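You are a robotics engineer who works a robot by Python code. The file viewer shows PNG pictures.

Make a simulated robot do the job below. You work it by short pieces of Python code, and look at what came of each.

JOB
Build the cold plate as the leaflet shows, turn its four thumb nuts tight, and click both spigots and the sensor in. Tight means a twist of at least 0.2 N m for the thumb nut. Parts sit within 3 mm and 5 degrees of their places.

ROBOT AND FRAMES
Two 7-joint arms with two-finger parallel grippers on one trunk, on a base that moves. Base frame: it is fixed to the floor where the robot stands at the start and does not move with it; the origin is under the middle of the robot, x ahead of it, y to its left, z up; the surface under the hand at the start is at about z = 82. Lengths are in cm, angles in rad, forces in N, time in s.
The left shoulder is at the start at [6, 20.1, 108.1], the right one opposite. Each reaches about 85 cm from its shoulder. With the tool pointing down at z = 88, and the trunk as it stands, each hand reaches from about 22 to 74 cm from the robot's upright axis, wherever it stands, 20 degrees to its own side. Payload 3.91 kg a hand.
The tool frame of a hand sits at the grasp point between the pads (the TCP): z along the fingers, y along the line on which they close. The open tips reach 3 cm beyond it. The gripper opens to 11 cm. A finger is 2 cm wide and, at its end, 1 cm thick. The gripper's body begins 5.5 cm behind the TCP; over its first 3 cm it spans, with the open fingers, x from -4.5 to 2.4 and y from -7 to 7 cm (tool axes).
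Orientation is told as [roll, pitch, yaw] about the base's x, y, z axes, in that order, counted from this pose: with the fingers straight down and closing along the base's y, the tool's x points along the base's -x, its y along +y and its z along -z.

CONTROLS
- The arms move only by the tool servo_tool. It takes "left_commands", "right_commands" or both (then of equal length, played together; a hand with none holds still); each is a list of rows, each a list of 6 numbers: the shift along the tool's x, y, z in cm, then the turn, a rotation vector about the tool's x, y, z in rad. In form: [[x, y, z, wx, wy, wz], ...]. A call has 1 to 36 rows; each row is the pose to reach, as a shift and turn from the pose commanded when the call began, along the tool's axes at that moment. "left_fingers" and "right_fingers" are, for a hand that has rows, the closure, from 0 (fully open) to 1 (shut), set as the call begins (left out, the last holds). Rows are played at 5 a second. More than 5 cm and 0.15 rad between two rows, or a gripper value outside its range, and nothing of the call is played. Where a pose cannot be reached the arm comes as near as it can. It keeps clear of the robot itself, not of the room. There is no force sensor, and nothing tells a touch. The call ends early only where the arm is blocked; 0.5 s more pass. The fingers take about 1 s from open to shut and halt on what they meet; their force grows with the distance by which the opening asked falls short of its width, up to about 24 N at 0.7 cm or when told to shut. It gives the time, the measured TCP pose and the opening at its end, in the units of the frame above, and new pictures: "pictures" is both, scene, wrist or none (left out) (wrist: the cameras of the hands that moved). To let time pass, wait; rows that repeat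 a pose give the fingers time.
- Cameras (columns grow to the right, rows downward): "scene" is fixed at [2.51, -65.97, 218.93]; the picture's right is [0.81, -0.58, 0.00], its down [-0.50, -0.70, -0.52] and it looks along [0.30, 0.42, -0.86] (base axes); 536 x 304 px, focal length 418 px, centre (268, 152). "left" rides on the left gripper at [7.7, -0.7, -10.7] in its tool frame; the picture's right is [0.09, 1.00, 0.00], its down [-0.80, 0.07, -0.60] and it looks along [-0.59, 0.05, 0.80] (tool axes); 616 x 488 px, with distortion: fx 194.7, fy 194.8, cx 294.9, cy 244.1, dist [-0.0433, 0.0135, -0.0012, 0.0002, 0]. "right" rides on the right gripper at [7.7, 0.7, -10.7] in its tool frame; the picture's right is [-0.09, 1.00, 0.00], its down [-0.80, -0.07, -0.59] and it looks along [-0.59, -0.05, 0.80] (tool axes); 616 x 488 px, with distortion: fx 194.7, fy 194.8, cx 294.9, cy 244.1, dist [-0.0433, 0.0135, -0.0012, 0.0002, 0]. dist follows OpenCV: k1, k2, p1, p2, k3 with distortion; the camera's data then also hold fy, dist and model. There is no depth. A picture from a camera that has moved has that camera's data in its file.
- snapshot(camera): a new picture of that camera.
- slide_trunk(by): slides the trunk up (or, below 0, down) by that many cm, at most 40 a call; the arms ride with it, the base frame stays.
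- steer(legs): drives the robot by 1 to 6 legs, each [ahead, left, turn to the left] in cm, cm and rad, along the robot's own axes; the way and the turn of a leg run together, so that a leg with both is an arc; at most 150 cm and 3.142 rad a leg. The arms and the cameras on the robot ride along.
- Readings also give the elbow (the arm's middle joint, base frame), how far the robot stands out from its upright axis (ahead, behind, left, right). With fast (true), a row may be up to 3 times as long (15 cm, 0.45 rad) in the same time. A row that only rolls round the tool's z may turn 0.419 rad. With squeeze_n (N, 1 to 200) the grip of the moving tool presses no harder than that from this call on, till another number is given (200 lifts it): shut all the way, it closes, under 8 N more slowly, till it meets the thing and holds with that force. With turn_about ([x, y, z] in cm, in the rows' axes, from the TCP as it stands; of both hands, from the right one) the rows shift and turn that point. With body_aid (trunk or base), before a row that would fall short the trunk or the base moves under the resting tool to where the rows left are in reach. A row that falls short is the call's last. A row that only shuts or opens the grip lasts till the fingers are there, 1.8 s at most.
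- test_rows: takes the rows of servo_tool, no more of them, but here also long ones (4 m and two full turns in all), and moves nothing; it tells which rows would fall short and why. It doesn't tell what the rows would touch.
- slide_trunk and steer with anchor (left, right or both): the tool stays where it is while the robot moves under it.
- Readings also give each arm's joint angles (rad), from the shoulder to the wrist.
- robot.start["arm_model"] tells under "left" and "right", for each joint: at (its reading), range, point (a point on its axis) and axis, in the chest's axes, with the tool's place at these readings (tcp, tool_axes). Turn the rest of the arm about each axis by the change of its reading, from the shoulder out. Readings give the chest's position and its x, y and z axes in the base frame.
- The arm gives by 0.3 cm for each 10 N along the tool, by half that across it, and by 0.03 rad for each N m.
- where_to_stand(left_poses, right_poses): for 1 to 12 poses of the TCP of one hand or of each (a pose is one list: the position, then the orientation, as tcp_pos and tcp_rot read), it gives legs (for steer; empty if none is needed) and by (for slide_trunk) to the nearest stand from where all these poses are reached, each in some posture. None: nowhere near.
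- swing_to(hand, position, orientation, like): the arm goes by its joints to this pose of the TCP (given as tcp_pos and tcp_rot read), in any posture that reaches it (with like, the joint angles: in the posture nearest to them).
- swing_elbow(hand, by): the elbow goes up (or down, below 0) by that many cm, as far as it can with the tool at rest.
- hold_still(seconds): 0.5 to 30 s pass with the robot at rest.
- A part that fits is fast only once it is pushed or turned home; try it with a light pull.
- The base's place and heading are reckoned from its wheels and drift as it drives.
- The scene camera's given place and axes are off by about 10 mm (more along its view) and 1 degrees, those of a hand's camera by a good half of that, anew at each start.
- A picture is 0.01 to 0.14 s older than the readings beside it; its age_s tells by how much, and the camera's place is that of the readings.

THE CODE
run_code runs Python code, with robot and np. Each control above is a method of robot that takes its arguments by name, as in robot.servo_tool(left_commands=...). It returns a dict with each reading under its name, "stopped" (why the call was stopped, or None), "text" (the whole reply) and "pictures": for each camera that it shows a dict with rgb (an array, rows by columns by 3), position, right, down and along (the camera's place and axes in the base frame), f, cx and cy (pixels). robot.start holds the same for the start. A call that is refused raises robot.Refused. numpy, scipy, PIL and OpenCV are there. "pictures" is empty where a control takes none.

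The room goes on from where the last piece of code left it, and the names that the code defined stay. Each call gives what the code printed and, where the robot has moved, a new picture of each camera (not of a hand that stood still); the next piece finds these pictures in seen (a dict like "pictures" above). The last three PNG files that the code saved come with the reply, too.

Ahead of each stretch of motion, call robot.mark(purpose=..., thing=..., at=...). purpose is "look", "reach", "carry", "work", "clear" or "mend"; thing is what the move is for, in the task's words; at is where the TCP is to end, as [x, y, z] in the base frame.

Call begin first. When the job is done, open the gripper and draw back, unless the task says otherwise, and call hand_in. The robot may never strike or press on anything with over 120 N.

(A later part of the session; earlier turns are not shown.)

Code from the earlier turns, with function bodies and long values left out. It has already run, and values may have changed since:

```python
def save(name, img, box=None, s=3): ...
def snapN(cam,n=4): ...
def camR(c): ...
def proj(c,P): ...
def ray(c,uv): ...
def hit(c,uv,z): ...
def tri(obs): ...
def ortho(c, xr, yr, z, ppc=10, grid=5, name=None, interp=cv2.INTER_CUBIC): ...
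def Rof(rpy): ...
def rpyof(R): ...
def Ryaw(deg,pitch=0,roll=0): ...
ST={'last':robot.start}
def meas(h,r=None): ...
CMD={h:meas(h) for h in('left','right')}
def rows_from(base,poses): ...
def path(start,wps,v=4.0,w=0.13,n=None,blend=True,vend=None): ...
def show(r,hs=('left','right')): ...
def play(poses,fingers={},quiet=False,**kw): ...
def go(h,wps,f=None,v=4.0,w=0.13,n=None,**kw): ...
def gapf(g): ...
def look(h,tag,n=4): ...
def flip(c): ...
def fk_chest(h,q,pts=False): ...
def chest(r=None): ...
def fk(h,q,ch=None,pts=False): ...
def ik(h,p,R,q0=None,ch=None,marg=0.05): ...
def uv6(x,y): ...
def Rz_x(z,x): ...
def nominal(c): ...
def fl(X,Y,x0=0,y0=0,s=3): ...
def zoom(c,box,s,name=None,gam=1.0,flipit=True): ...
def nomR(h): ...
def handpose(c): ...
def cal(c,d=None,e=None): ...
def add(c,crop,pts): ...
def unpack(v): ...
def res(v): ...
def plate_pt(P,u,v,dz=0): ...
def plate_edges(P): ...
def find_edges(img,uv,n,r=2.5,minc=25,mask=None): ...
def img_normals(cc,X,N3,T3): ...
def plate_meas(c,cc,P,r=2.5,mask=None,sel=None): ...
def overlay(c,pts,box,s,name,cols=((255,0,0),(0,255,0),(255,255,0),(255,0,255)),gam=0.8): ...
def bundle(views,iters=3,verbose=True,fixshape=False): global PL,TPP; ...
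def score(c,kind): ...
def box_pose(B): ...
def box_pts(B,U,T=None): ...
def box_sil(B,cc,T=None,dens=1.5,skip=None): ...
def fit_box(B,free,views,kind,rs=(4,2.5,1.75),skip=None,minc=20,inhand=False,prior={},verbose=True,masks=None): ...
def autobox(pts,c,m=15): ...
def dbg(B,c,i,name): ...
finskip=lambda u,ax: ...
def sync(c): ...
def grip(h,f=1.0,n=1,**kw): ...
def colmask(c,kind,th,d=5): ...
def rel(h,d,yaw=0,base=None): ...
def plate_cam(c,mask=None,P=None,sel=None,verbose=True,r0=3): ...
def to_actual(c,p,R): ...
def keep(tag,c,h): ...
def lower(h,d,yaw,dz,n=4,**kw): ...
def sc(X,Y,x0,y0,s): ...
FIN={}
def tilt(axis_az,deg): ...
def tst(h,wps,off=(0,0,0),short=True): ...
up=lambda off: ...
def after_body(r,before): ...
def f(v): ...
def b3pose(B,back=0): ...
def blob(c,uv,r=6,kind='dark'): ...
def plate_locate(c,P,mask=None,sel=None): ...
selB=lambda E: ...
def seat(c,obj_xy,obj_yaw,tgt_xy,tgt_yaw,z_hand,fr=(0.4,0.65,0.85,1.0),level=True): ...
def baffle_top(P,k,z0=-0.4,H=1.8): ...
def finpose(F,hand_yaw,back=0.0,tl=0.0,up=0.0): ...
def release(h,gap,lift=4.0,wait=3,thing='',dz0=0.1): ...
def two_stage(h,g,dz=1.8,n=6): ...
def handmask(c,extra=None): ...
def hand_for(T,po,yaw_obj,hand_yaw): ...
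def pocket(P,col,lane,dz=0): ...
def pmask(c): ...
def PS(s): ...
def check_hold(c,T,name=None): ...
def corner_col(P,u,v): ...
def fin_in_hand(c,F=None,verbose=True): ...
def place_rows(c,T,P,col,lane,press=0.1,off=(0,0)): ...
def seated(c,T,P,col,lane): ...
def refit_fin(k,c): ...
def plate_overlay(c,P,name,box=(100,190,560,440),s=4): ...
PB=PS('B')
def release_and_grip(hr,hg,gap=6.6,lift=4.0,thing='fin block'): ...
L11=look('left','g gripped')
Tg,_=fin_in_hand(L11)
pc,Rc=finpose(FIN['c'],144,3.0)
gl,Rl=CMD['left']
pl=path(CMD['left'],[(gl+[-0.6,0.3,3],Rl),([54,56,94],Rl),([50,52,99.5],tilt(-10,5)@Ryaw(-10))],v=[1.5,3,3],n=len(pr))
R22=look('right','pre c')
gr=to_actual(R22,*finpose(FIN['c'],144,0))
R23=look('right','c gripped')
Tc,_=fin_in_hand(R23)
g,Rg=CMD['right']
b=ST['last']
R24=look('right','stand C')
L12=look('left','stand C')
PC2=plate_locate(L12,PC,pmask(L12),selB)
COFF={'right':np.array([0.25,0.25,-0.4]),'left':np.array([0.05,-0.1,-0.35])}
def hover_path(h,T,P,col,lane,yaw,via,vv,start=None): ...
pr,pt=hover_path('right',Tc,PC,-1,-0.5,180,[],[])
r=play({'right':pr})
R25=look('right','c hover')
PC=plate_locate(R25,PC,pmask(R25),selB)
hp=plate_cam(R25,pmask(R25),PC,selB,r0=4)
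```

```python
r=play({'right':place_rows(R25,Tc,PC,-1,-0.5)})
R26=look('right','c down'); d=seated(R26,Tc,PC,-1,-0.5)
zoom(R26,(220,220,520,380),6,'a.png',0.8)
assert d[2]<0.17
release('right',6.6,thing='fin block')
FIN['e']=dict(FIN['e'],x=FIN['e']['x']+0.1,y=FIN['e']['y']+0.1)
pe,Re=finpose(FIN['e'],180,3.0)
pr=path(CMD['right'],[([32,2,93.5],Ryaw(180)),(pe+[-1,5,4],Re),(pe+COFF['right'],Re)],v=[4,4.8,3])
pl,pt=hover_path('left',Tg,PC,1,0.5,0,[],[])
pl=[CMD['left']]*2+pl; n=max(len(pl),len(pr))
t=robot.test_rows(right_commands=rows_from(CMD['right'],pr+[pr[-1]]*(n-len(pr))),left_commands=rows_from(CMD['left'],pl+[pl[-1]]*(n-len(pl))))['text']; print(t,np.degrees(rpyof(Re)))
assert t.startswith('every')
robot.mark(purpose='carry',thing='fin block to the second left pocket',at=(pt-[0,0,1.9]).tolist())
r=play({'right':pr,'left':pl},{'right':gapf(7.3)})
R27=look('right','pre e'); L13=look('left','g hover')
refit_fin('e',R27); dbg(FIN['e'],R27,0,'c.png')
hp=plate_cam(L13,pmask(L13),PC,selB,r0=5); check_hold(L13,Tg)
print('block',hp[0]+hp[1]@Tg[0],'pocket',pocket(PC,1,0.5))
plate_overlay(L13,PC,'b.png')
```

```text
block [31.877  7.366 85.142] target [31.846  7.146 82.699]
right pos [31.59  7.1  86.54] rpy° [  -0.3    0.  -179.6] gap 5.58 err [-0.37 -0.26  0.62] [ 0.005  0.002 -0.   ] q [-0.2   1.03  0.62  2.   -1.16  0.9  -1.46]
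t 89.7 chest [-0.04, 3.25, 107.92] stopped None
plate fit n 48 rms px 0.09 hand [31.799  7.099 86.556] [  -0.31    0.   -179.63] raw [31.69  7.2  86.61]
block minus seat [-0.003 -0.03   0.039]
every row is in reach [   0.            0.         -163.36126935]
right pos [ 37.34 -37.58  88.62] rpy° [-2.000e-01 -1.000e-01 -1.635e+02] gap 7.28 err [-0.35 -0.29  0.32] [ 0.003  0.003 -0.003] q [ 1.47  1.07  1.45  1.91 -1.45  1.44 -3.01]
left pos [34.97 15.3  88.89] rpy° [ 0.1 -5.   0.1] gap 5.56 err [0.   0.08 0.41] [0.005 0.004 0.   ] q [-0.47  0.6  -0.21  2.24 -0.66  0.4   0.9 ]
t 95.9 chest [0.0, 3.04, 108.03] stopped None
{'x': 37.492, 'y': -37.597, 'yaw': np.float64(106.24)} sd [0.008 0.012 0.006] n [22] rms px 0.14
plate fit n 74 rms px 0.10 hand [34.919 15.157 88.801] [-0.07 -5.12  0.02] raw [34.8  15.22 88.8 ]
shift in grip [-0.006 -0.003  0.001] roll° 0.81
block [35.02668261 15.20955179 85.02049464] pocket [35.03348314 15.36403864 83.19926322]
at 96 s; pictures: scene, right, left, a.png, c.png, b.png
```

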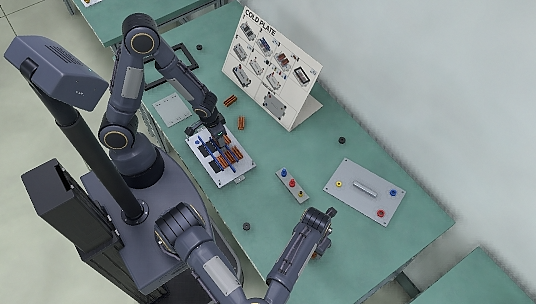

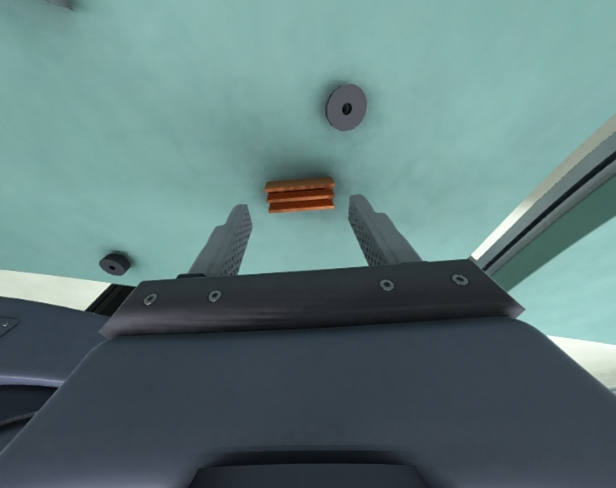

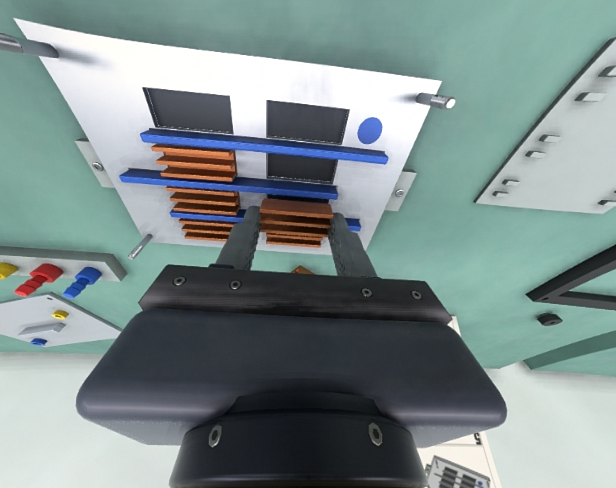

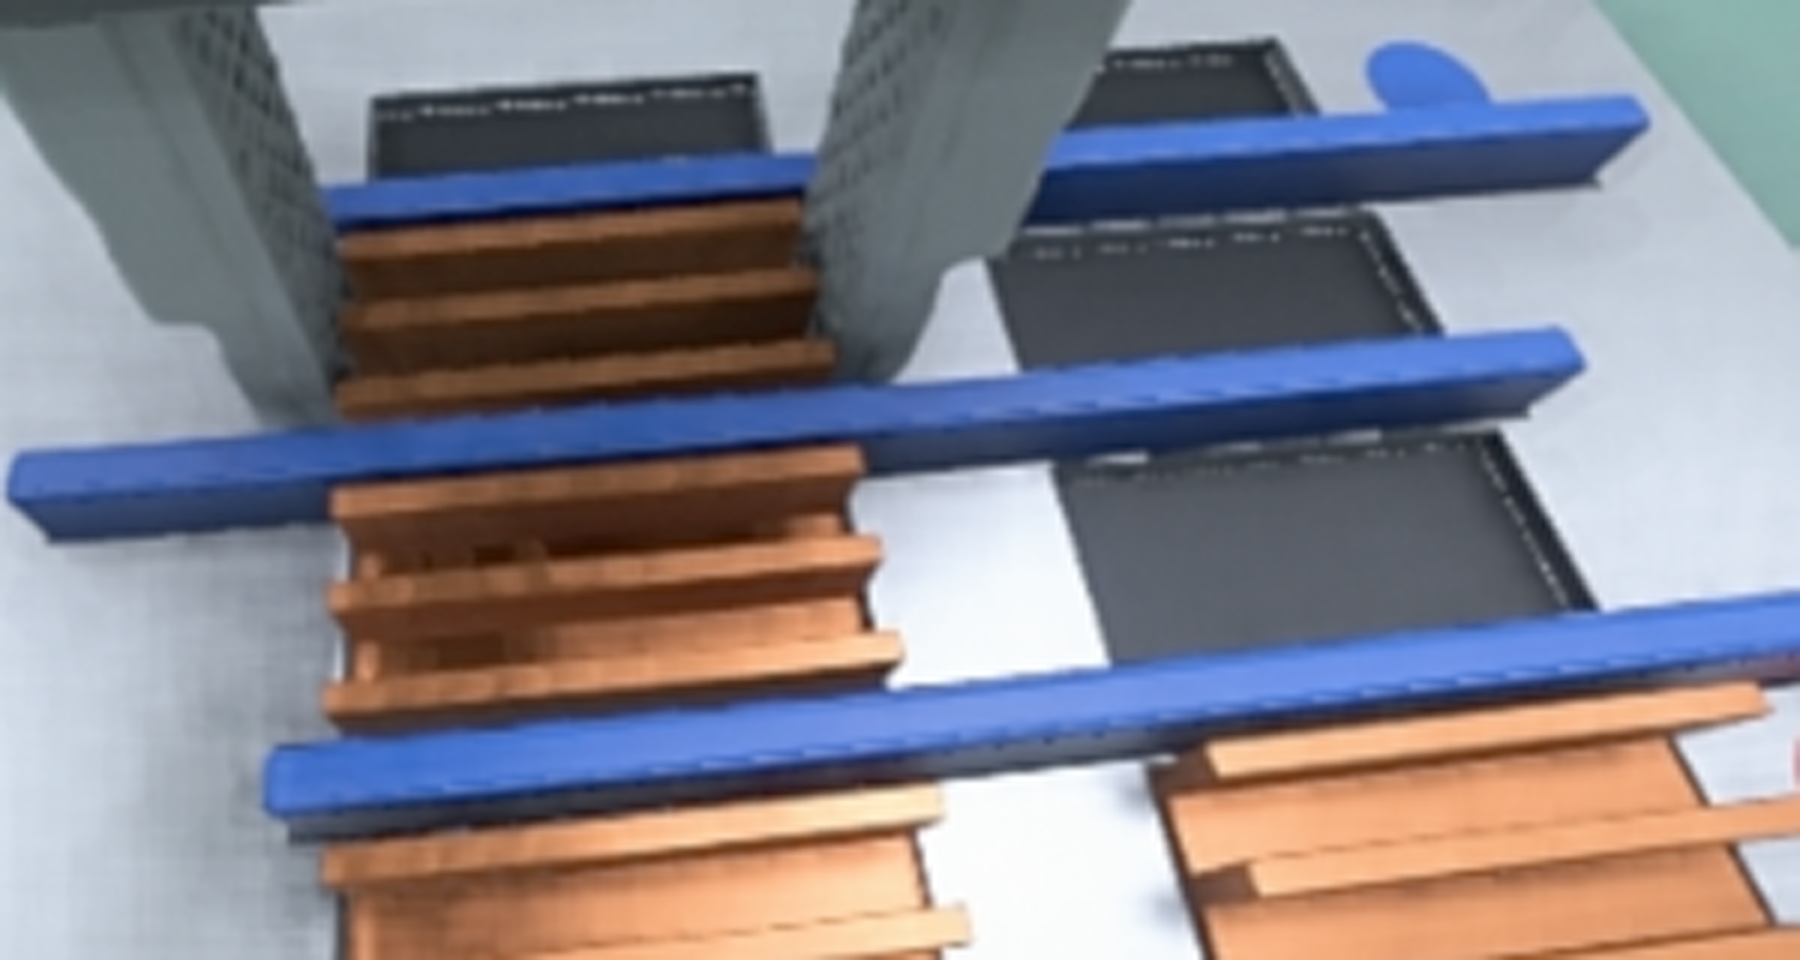

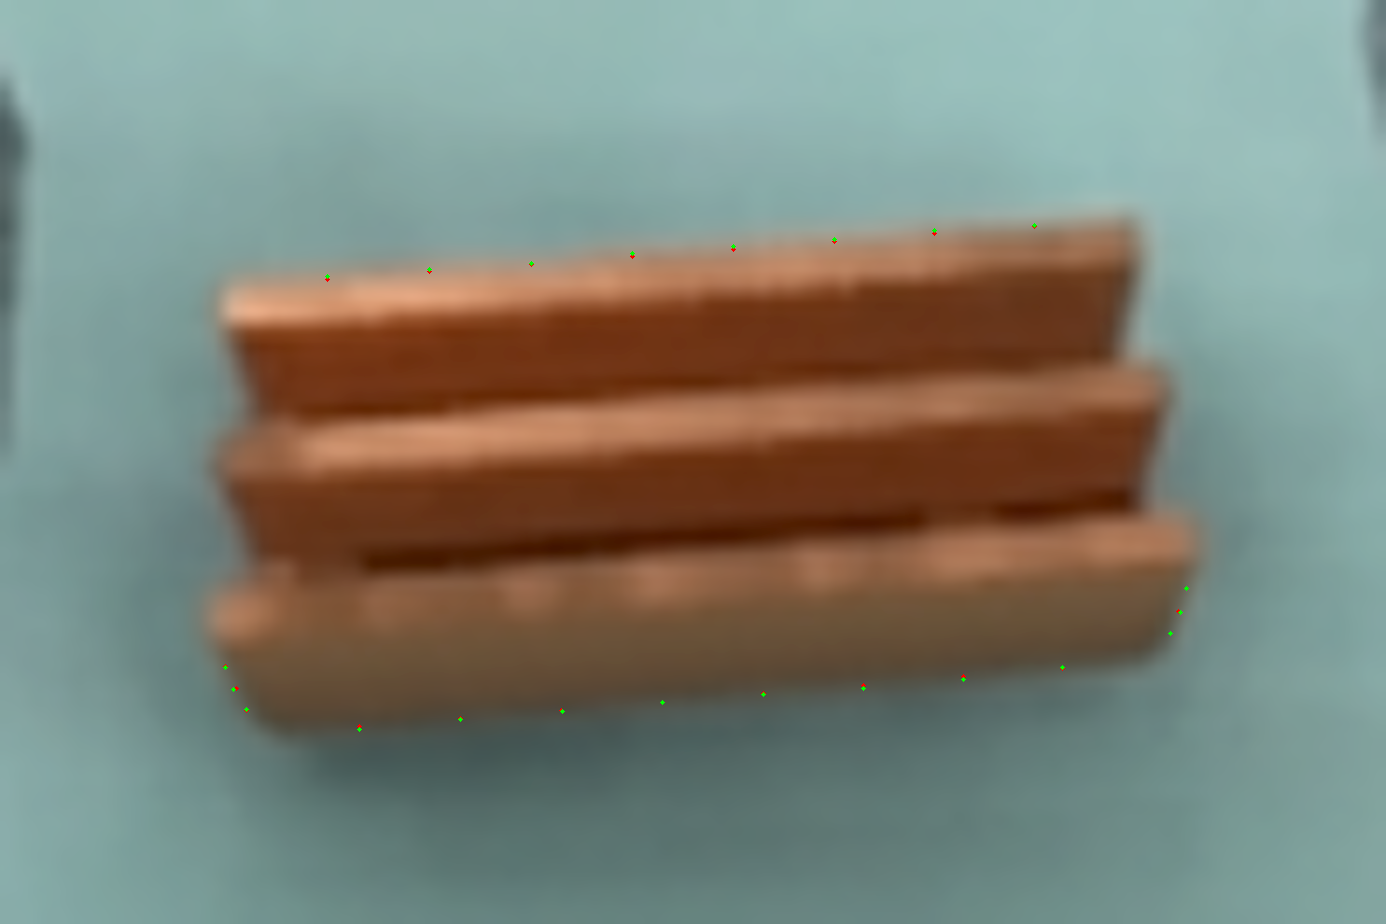

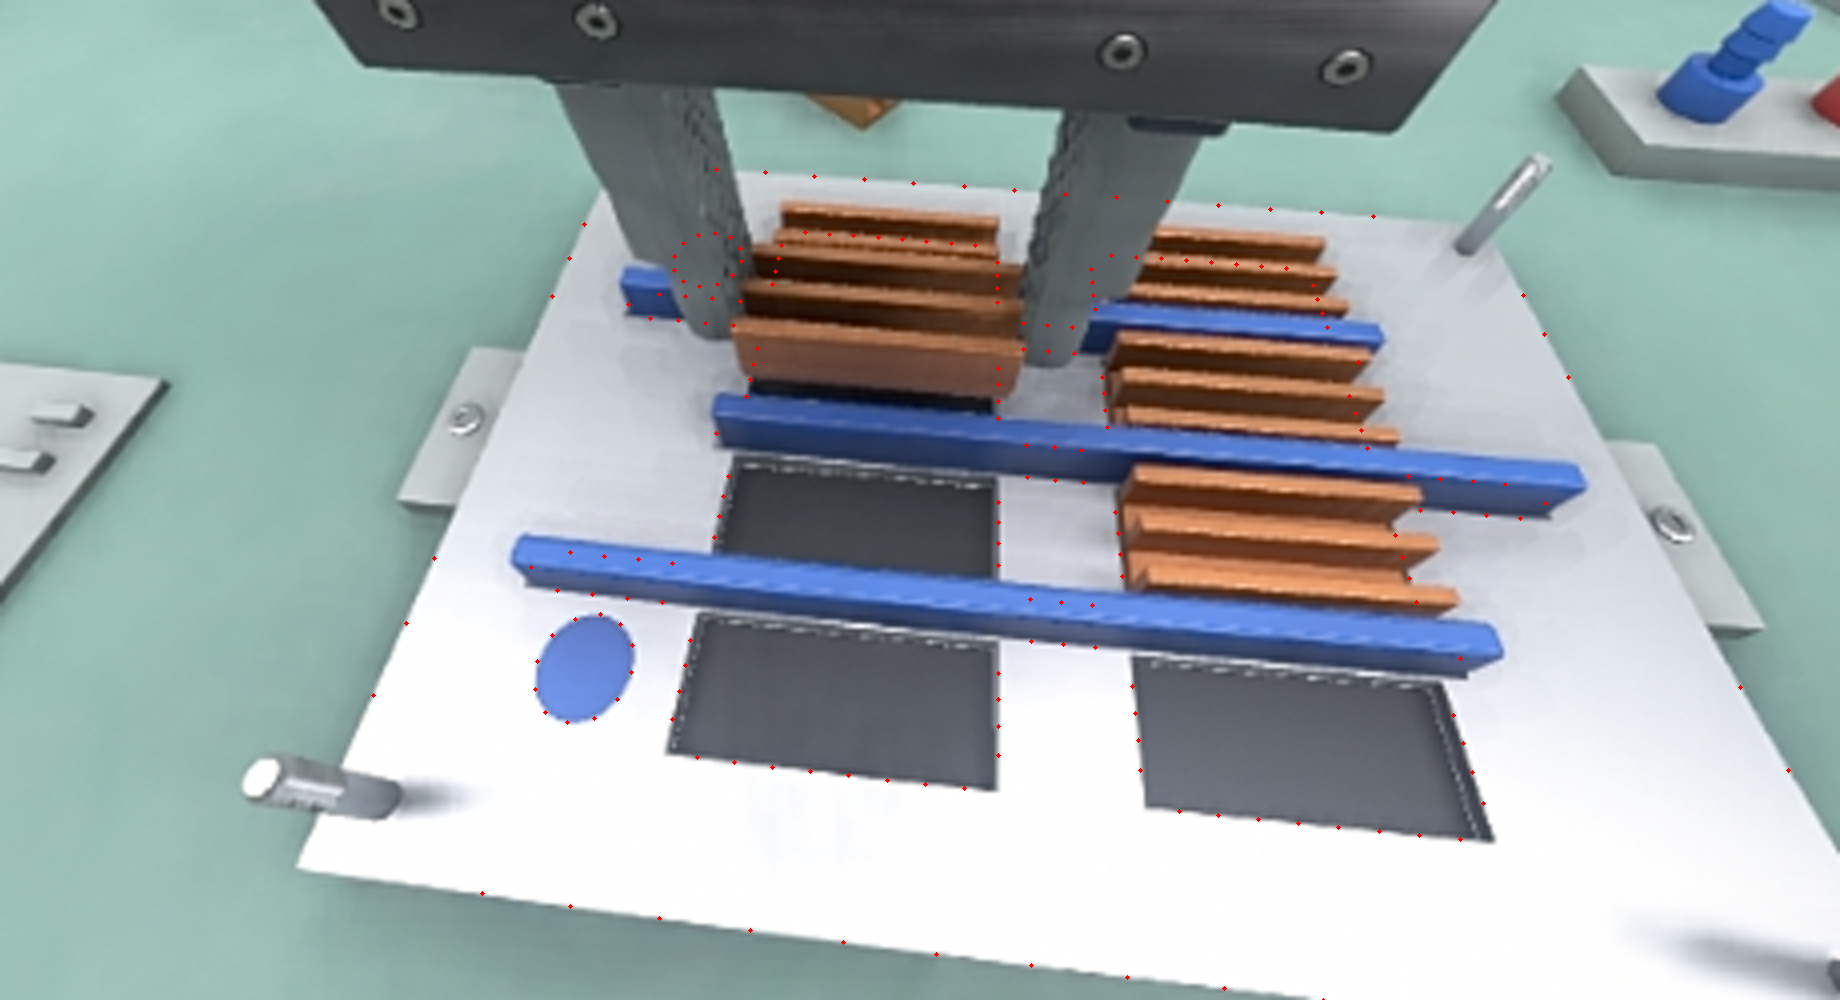

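```python
print(ST['last']['right_elbow'])
gr=to_actual(R27,*finpose(FIN['e'],196,0))
pr=two_stage('right',gr); pl=place_rows(L13,Tg,PC,1,0.5)
t=robot.test_rows(right_commands=rows_from(CMD['right'],pr),left_commands=rows_from(CMD['left'],pl))['text']; print(t); assert t.startswith('every')
r=play({'left':pl,'right':pr},{'right':gapf(6.8)})
L14=look('left','g down'); d=seated(L14,Tg,PC,1,0.5)
zoom(L14,(220,220,520,380),6,'a.png',0.8);
```

```text
[8.99, -50.01, 113.1]
block [35.027 15.21  85.02 ] target [35.033 15.364 82.699]
every row is in reach
left pos [34.94 15.5  86.7 ] rpy° [-0.3 -5.4  0.1] gap 5.56 err [-0.03  0.11  0.54] [ 0.002 -0.002 -0.003] q [-0.48  0.67 -0.26  2.25 -0.7   0.3   0.93]
right pos [ 37.38 -37.69  85.61] rpy° [-1.00e-01  1.00e-01 -1.64e+02] gap 6.8 err [-0.41 -0.27  0.34] [ 0.007  0.003 -0.007] q [ 1.46  1.12  1.39  1.92 -1.52  1.4  -2.99]
t 97.5 chest [-0.02, 3.01, 108.03] stopped None
plate fit n 62 rms px 0.15 hand [34.942 15.384 86.598] [-0.3  -5.42  0.02] raw [34.9  15.51 86.56]
block minus seat [0.037 0.057 0.019]
at 97 s; pictures: scene, right, left, a.png
```

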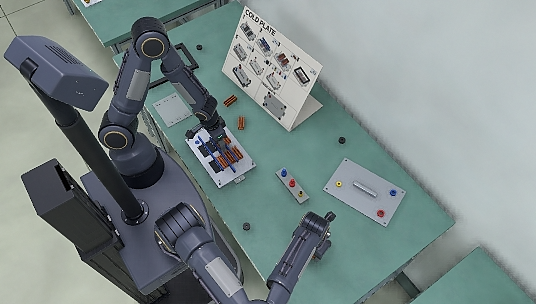

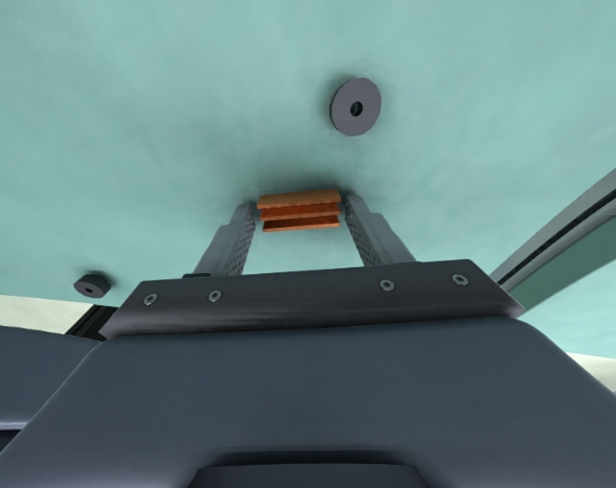

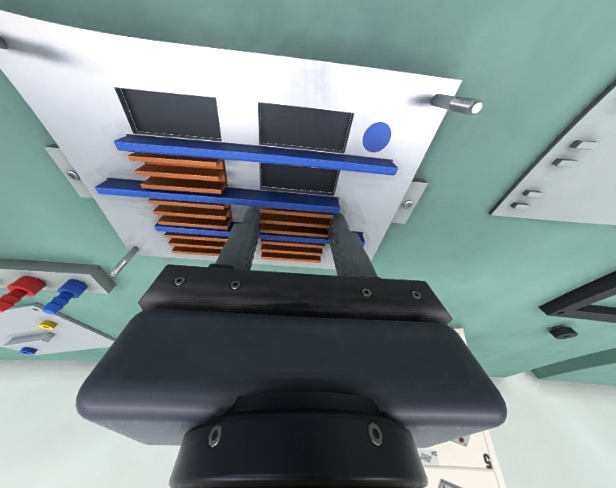

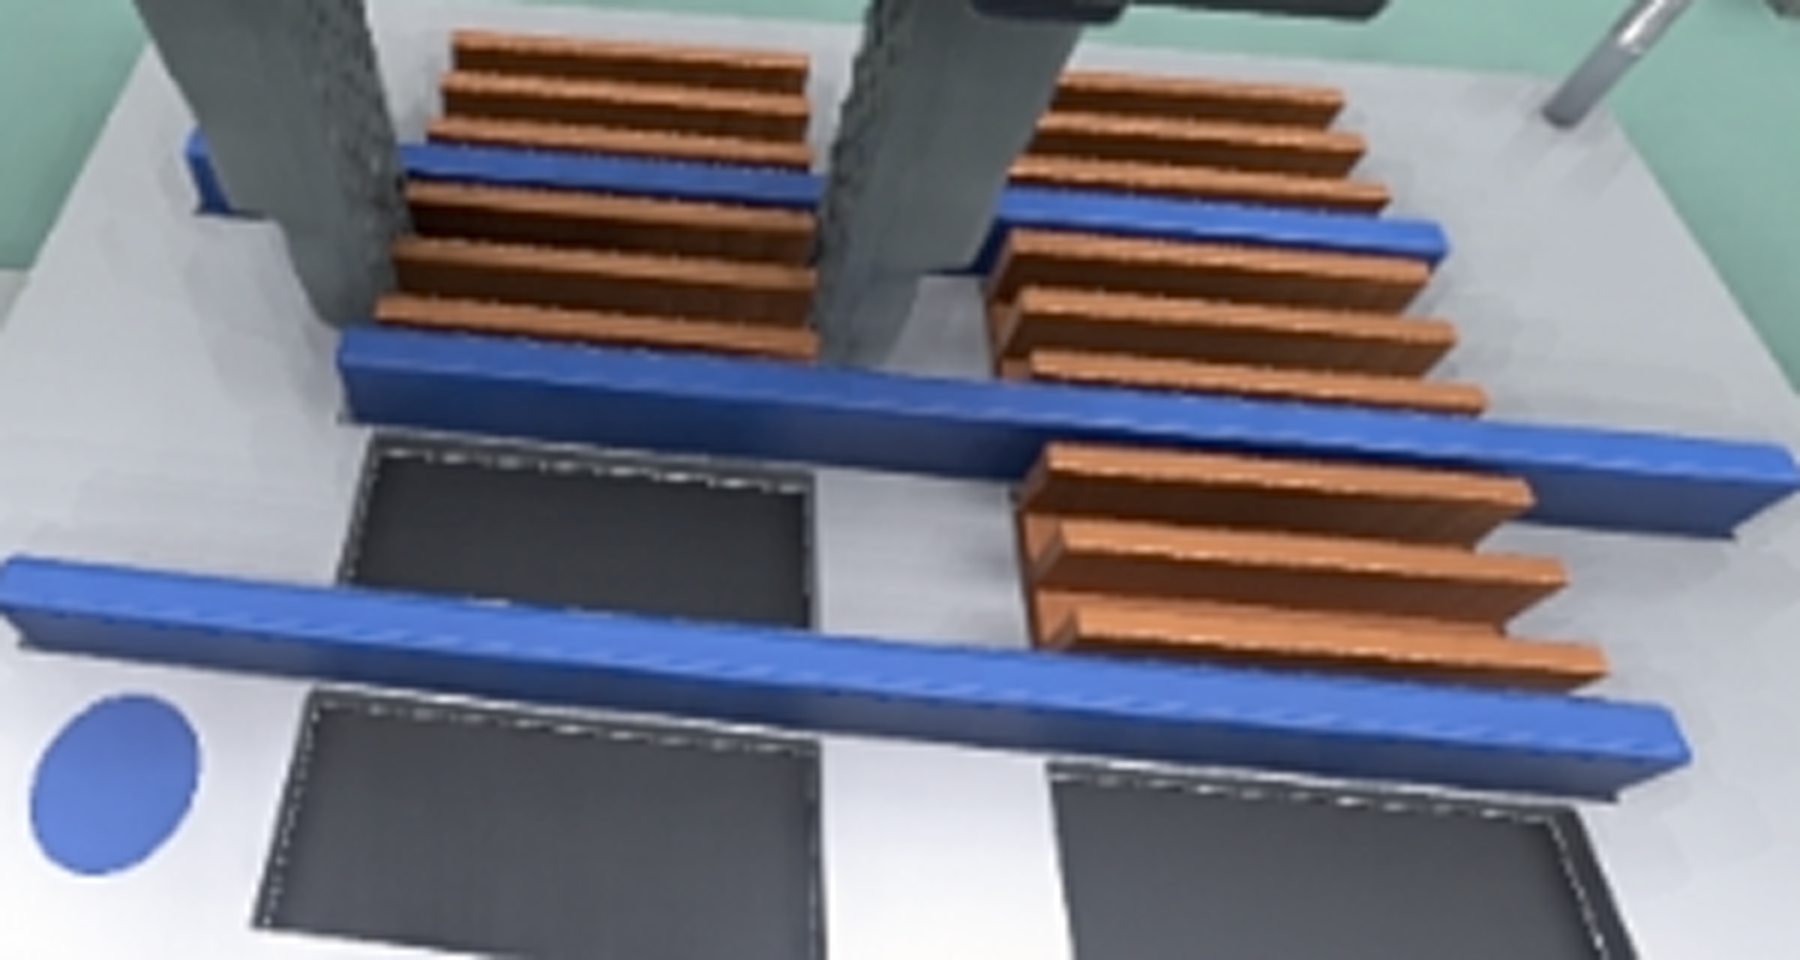

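```python
r=release_and_grip('left','right')
assert 5.4<r['right_finger_gap']<5.7
R28=look('right','e gripped'); Te,_=fin_in_hand(R28)
g,Rg=CMD['right']
pr,pt=hover_path('right',Te,PC,-1,-1.5,180,[(g+[0,0,3],Rg),([35,-30,93],Ryaw(190))],[2,4])
FIN['a']=dict(FIN['a'],x=FIN['a']['x']+0.1,y=FIN['a']['y']+0.1)
pa,Ra=finpose(FIN['a'],-80,3.0)
pl=path(CMD['left'],[([38,18,93.5],Ryaw(-10,-3)),(pa+[-2,-2,3.5],Ryaw(-72)),(pa+COFF['left'],Ra)],v=[3,4,2.5],w=0.14)
def both(pr,pl,fingers={},**kw):
    n=max(len(pl),len(pr)); pr=pr+[pr[-1]]*(n-len(pr)); pl=pl+[pl[-1]]*(n-len(pl))
    t=robot.test_rows(right_commands=rows_from(CMD['right'],pr),left_commands=rows_from(CMD['left'],pl))['text']
    if not t.startswith('every'): print(t); raise RuntimeError('not in reach')
    return play({'right':pr,'left':pl},fingers,**kw)
robot.mark(purpose='carry',thing='fin block to the near right pocket',at=(pt-[0,0,1.9]).tolist())
r=both(pr,pl,{'left':gapf(7.3)})
R29=look('right','e hover'); L15=look('left','pre a')
refit_fin('a',L15); dbg(FIN['a'],L15,0,'b.png')
hp=plate_cam(R29,pmask(R29),PC,selB,r0=5); check_hold(R29,Te)
print('block',hp[0]+hp[1]@Te[0],'pocket',pocket(PC,-1,-1.5))
plate_overlay(R29,PC,'a.png',(100,190,560,488))
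```

```text
left pos [34.77 15.43 90.45] rpy° [-0.2 -5.3  0.2] gap 6.57 err [-0.2   0.04  0.29] [ 0.004  0.001 -0.   ] q [-0.46  0.54 -0.19  2.24 -0.63  0.46  0.86]
right pos [ 37.29 -37.62  85.65] rpy° [-2.00e-01  1.00e-01 -1.64e+02] gap 5.59 err [-0.5  -0.2   0.38] [ 0.009  0.004 -0.007] q [ 1.46  1.12  1.39  1.91 -1.52  1.4  -2.99]
t 99.7 chest [-0.02, 3.03, 108.02] stopped None
in hand [0.173 0.01  3.821] z fit 0.02
right pos [28.49  7.23 88.95] rpy° [-3.0e-01 -1.0e-01 -1.8e+02] gap 5.59 err [-0.22 -0.15  0.48] [ 0.002  0.002 -0.002] q [ 0.05  1.28  1.09  2.09 -1.41  1.34 -1.24]
left pos [49.83 29.82 88.81] rpy° [ -0.2   0.  -80.4] gap 7.27 err [-0.02 -0.01  0.46] [-0.     0.003  0.009] q [ 0.26  0.72  0.19  1.64 -0.65  0.86 -1.08]
t 104.0 chest [0.08, 3.24, 108.13] stopped None
{'x': 49.69, 'y': 29.825, 'yaw': np.float64(10.03)} sd [0.013 0.009 0.007] n [22] rms px 0.14
plate fit n 31 rms px 0.06 hand [28.563  7.11  88.932] [  -0.43   -0.18 -179.92] raw [28.58  7.05 88.98]
shift in grip [-0.031  0.013  0.   ] roll° 3.21
block [28.72450885  7.12944549 85.11109638] pocket [28.64157713  7.13921875 83.19926322]
at 104 s; pictures: scene, right, left, b.png, a.png
```

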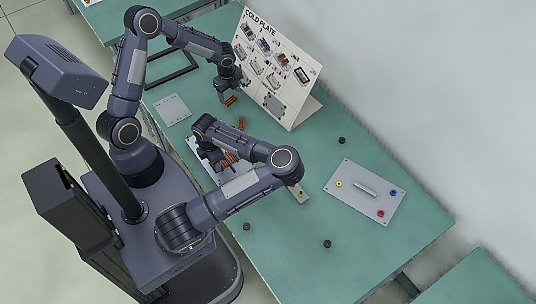

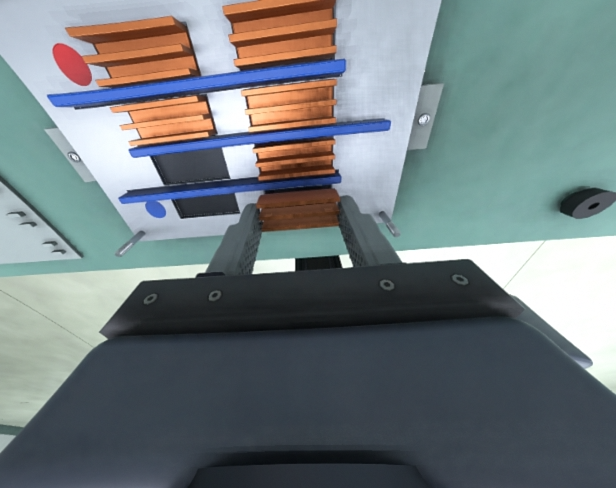

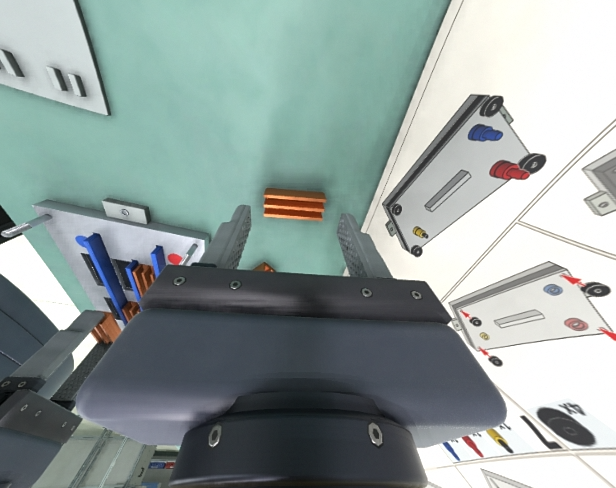

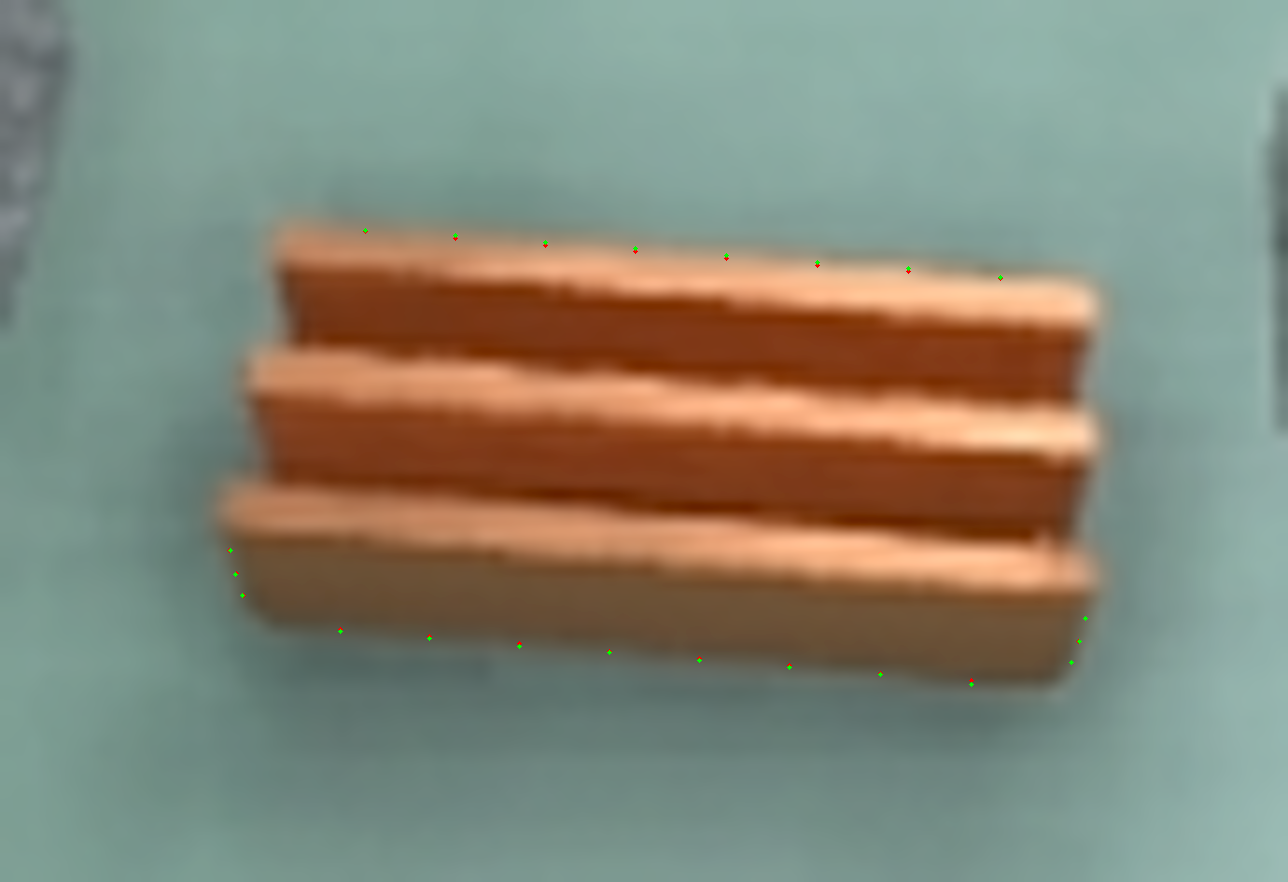

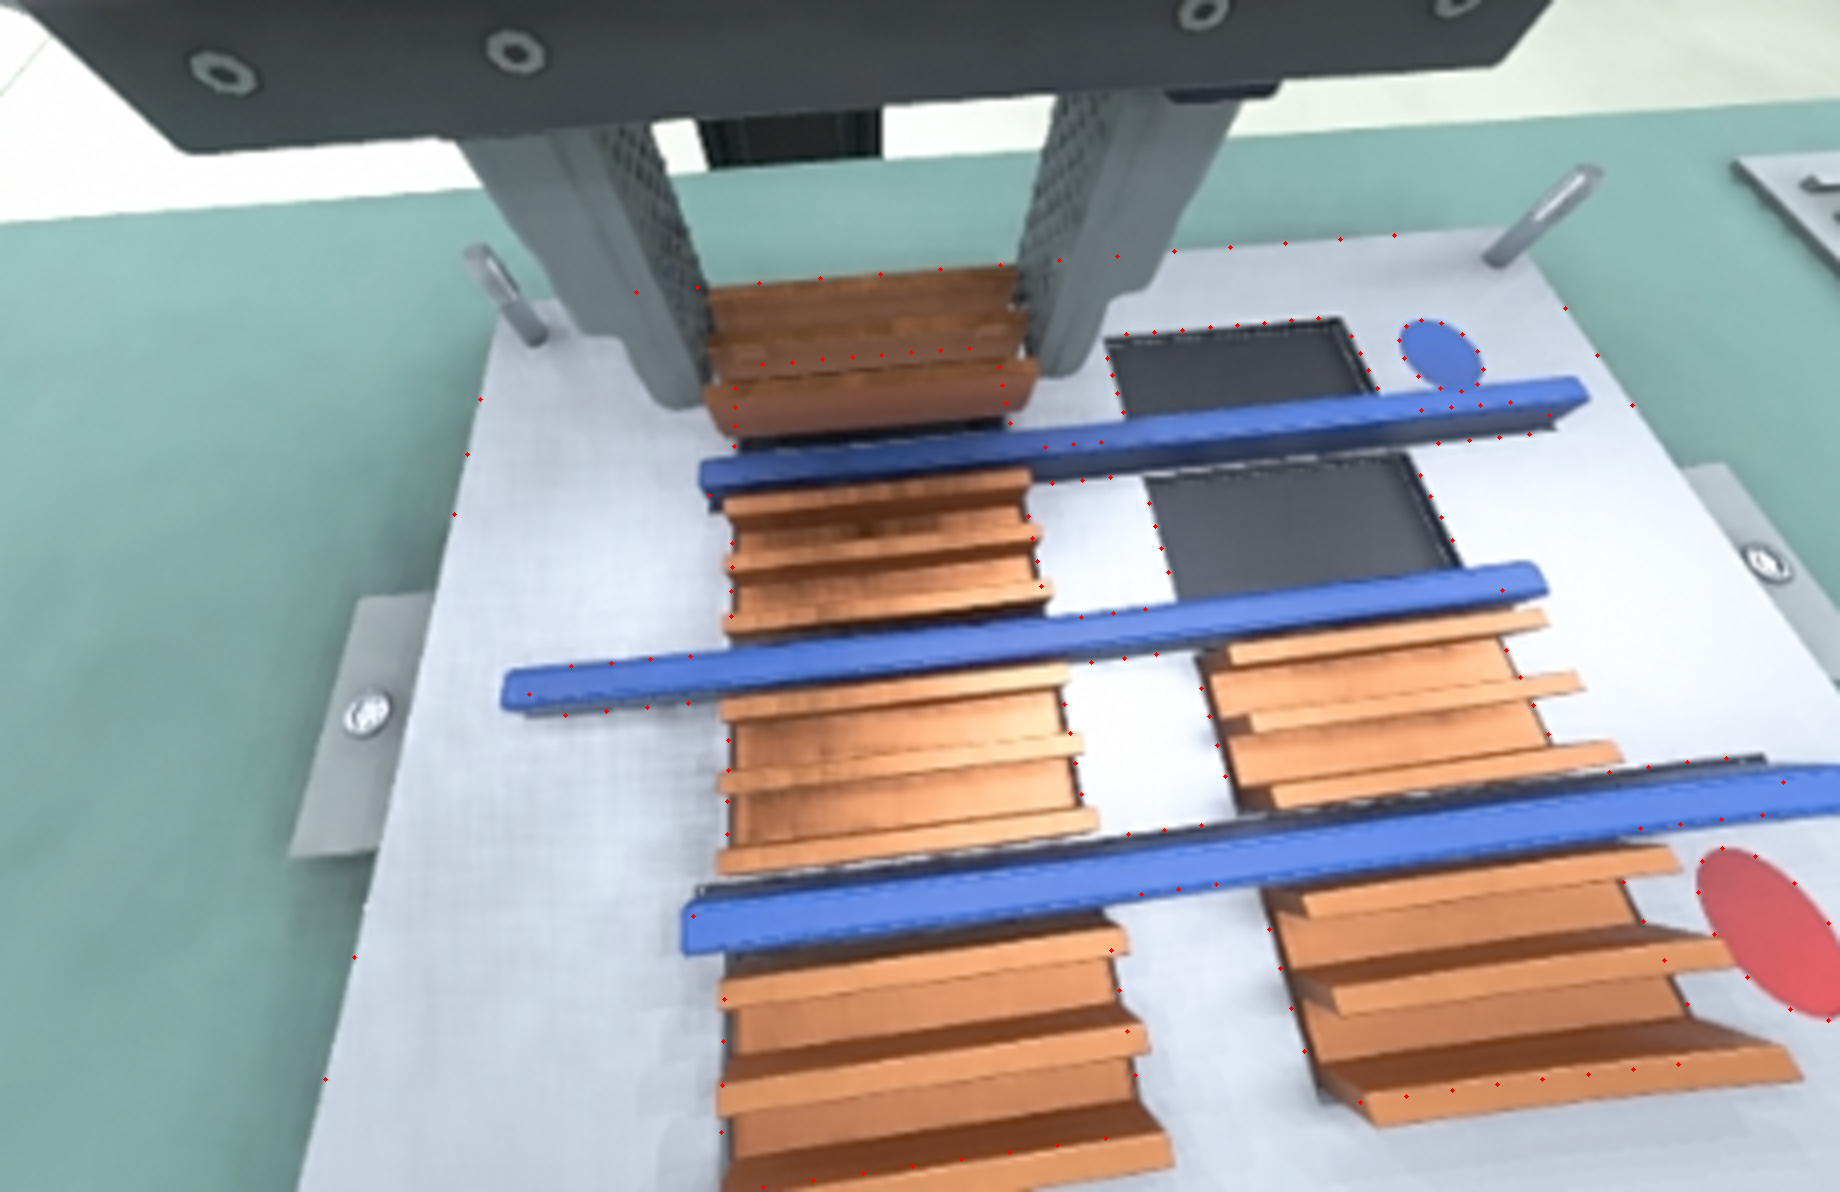

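```python
gl=to_actual(L15,*finpose(FIN['a'],-80,0))
r=both(place_rows(R29,Te,PC,-1,-1.5),two_stage('left',gl),{'left':gapf(6.8)})
R30=look('right','e down'); d=seated(R30,Te,PC,-1,-1.5)
zoom(R30,(220,220,520,380),6,'a.png',0.8)
assert d[2]<0.17
r=release_and_grip('right','left')
assert 5.4<r['left_finger_gap']<5.7
L16=look('left','a gripped'); Ta,_=fin_in_hand(L16)
FIN['b']=dict(FIN['b'],x=FIN['b']['x']+0.1,y=FIN['b']['y']+0.05)
pb,Rb=finpose(FIN['b'],143,3.0)
g,Rg=CMD['left']
pl,pt=hover_path('left',Ta,PC,1,-0.5,0,[(g+[0,0,3],Rg),([44,32,93],Ryaw(-65)),([34,27,94],Ryaw(-20))],[2,4,4])
pr=path(CMD['right'],[([33,5,93.5],Ryaw(175)),([45,8,93.5],Ryaw(155)),(pb+[0.5,-2,3.5],Rb),(pb+COFF['right'],Rb)],v=[3,4,3,2.5])
n=max(len(pl),len(pr)); ext=place_rows(dict(hp=pl[-1],cmd=pl[-1]),Ta,PC,1,-0.5,0.5)
print(robot.test_rows(right_commands=rows_from(CMD['right'],pr+[pr[-1]]*(n-len(pr))+[rel('right',[0,0,-3],0,pr[-1])]*6),left_commands=rows_from(CMD['left'],pl+[pl[-1]]*(n-len(pl))+ext))['text'])
```

```text
block [28.725  7.129 85.111] target [28.642  7.139 82.699]
right pos [28.4   6.99 86.46] rpy° [-1.0e-01  1.0e-01 -1.8e+02] gap 5.59 err [-0.22 -0.42  0.4 ] [ 0.002  0.003 -0.003] q [ 0.04  1.32  1.03  2.09 -1.48  1.3  -1.21]
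left pos [49.67 29.78 85.7 ] rpy° [  0.2  -0.1 -80.1] gap 6.76 err [-0.14  0.05  0.38] [-0.003 -0.001  0.003] q [ 0.26  0.78  0.16  1.66 -0.68  0.78 -1.04]
t 105.5 chest [0.08, 3.25, 108.14] stopped None
plate fit n 31 rms px 0.09 hand [28.424  7.113 86.582] [-4.0000e-02  1.7000e-01 -1.7998e+02] raw [28.45  7.21 86.55]
block minus seat [-0.034 -0.033 -0.038]
right pos [28.3   7.14 90.67] rpy° [1.000e-01 2.000e-01 1.801e+02] gap 6.59 err [-0.32 -0.27  0.61] [-0.001  0.001 -0.001] q [ 0.04  1.24  1.13  2.08 -1.35  1.36 -1.24]
left pos [49.7  29.76 85.72] rpy° [  0.2   0.1 -80.1] gap 5.61 err [-0.11  0.03  0.4 ] [-0.001 -0.001  0.003] q [ 0.26  0.78  0.16  1.65 -0.68  0.78 -1.04]
t 107.9 chest [0.03, 3.2, 107.71] stopped None
in hand [0.056 0.046 3.751] z fit -0.05
block [31.879 15.257 84.699] target [31.829 15.357 82.299]
every row is in reach
at 108 s; pictures: scene, right, left, a.png
```

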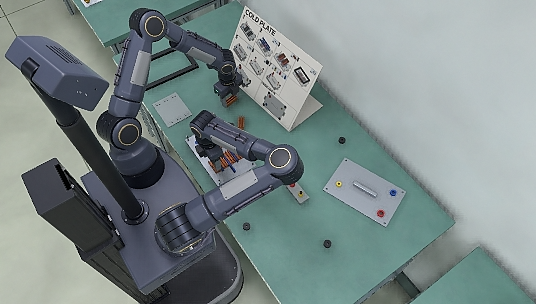

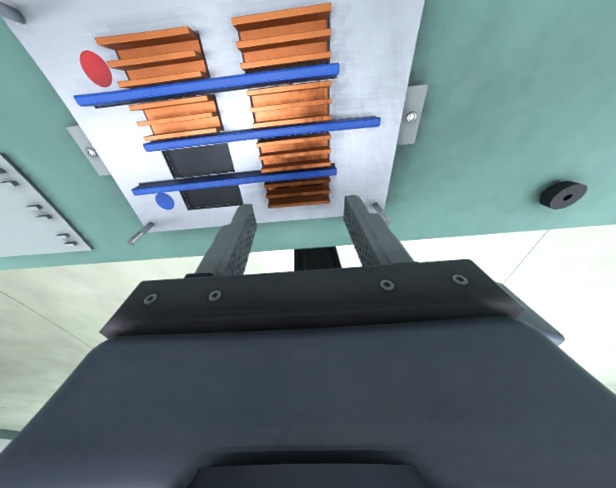

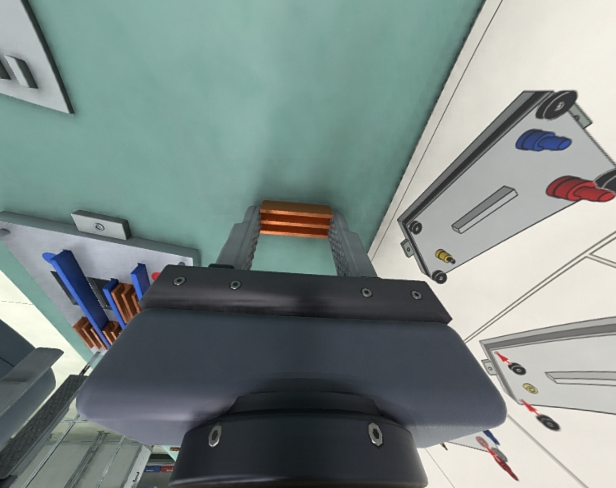

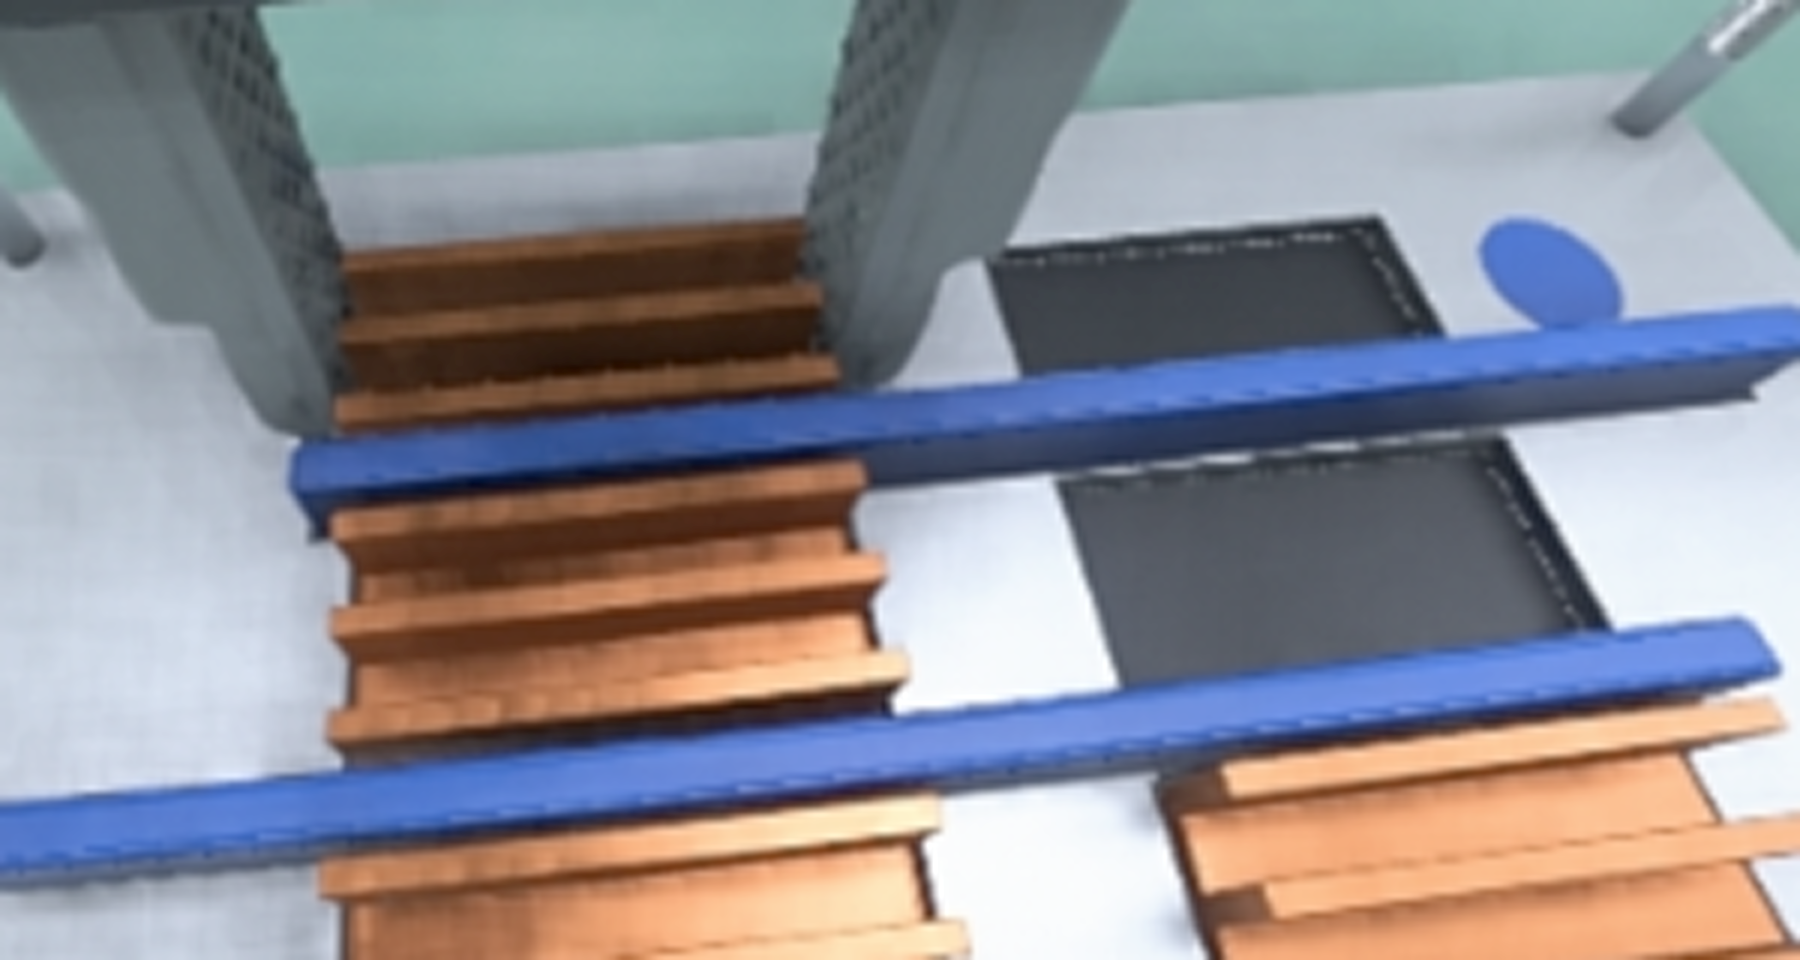

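```python
robot.mark(purpose='carry',thing='fin block to the third left pocket',at=(pt-[0,0,1.9]).tolist())
r=both(pr,pl,{'right':gapf(7.3)})
R31=look('right','pre b'); L17=look('left','a hover')
refit_fin('b',R31); dbg(FIN['b'],R31,0,'b.png')
hp=plate_cam(L17,pmask(L17),PC,selB,r0=5); check_hold(L17,Ta)
print('block',hp[0]+hp[1]@Ta[0],'pocket',pocket(PC,1,-0.5))
plate_overlay(L17,PC,'a.png')
```

```text
right pos [47.6  18.15 88.7 ] rpy° [-1.000e-01 -6.000e-01  1.432e+02] gap 7.28 err [-0.19 -0.32  0.4 ] [ 0.008  0.007 -0.001] q [-0.2   1.46  1.    1.17 -1.32  1.43 -1.21]
left pos [31.8  15.25 88.84] rpy° [0.2 0.2 0.1] gap 5.61 err [-0.14  0.05  0.39] [-0.     0.001 -0.001] q [-0.35  0.57 -0.04  2.28 -0.69  0.5   0.96]
t 111.6 chest [0.03, 3.13, 107.9] stopped None
{'x': 47.156, 'y': 18.494, 'yaw': np.float64(53.63)} sd [0.012 0.012 0.01 ] n [19] rms px 0.28
plate fit n 39 rms px 0.06 hand [31.81  15.149 88.718] [ 0.39  0.2  -0.03] raw [31.78 15.17 88.74]
shift in grip [-0.032 -0.007 -0.   ] roll° -0.01
block [31.74078052 15.22102496 84.96692798] pocket [31.82904184 15.35741378 83.19926322]
at 112 s; pictures: scene, right, left, b.png, a.png
```

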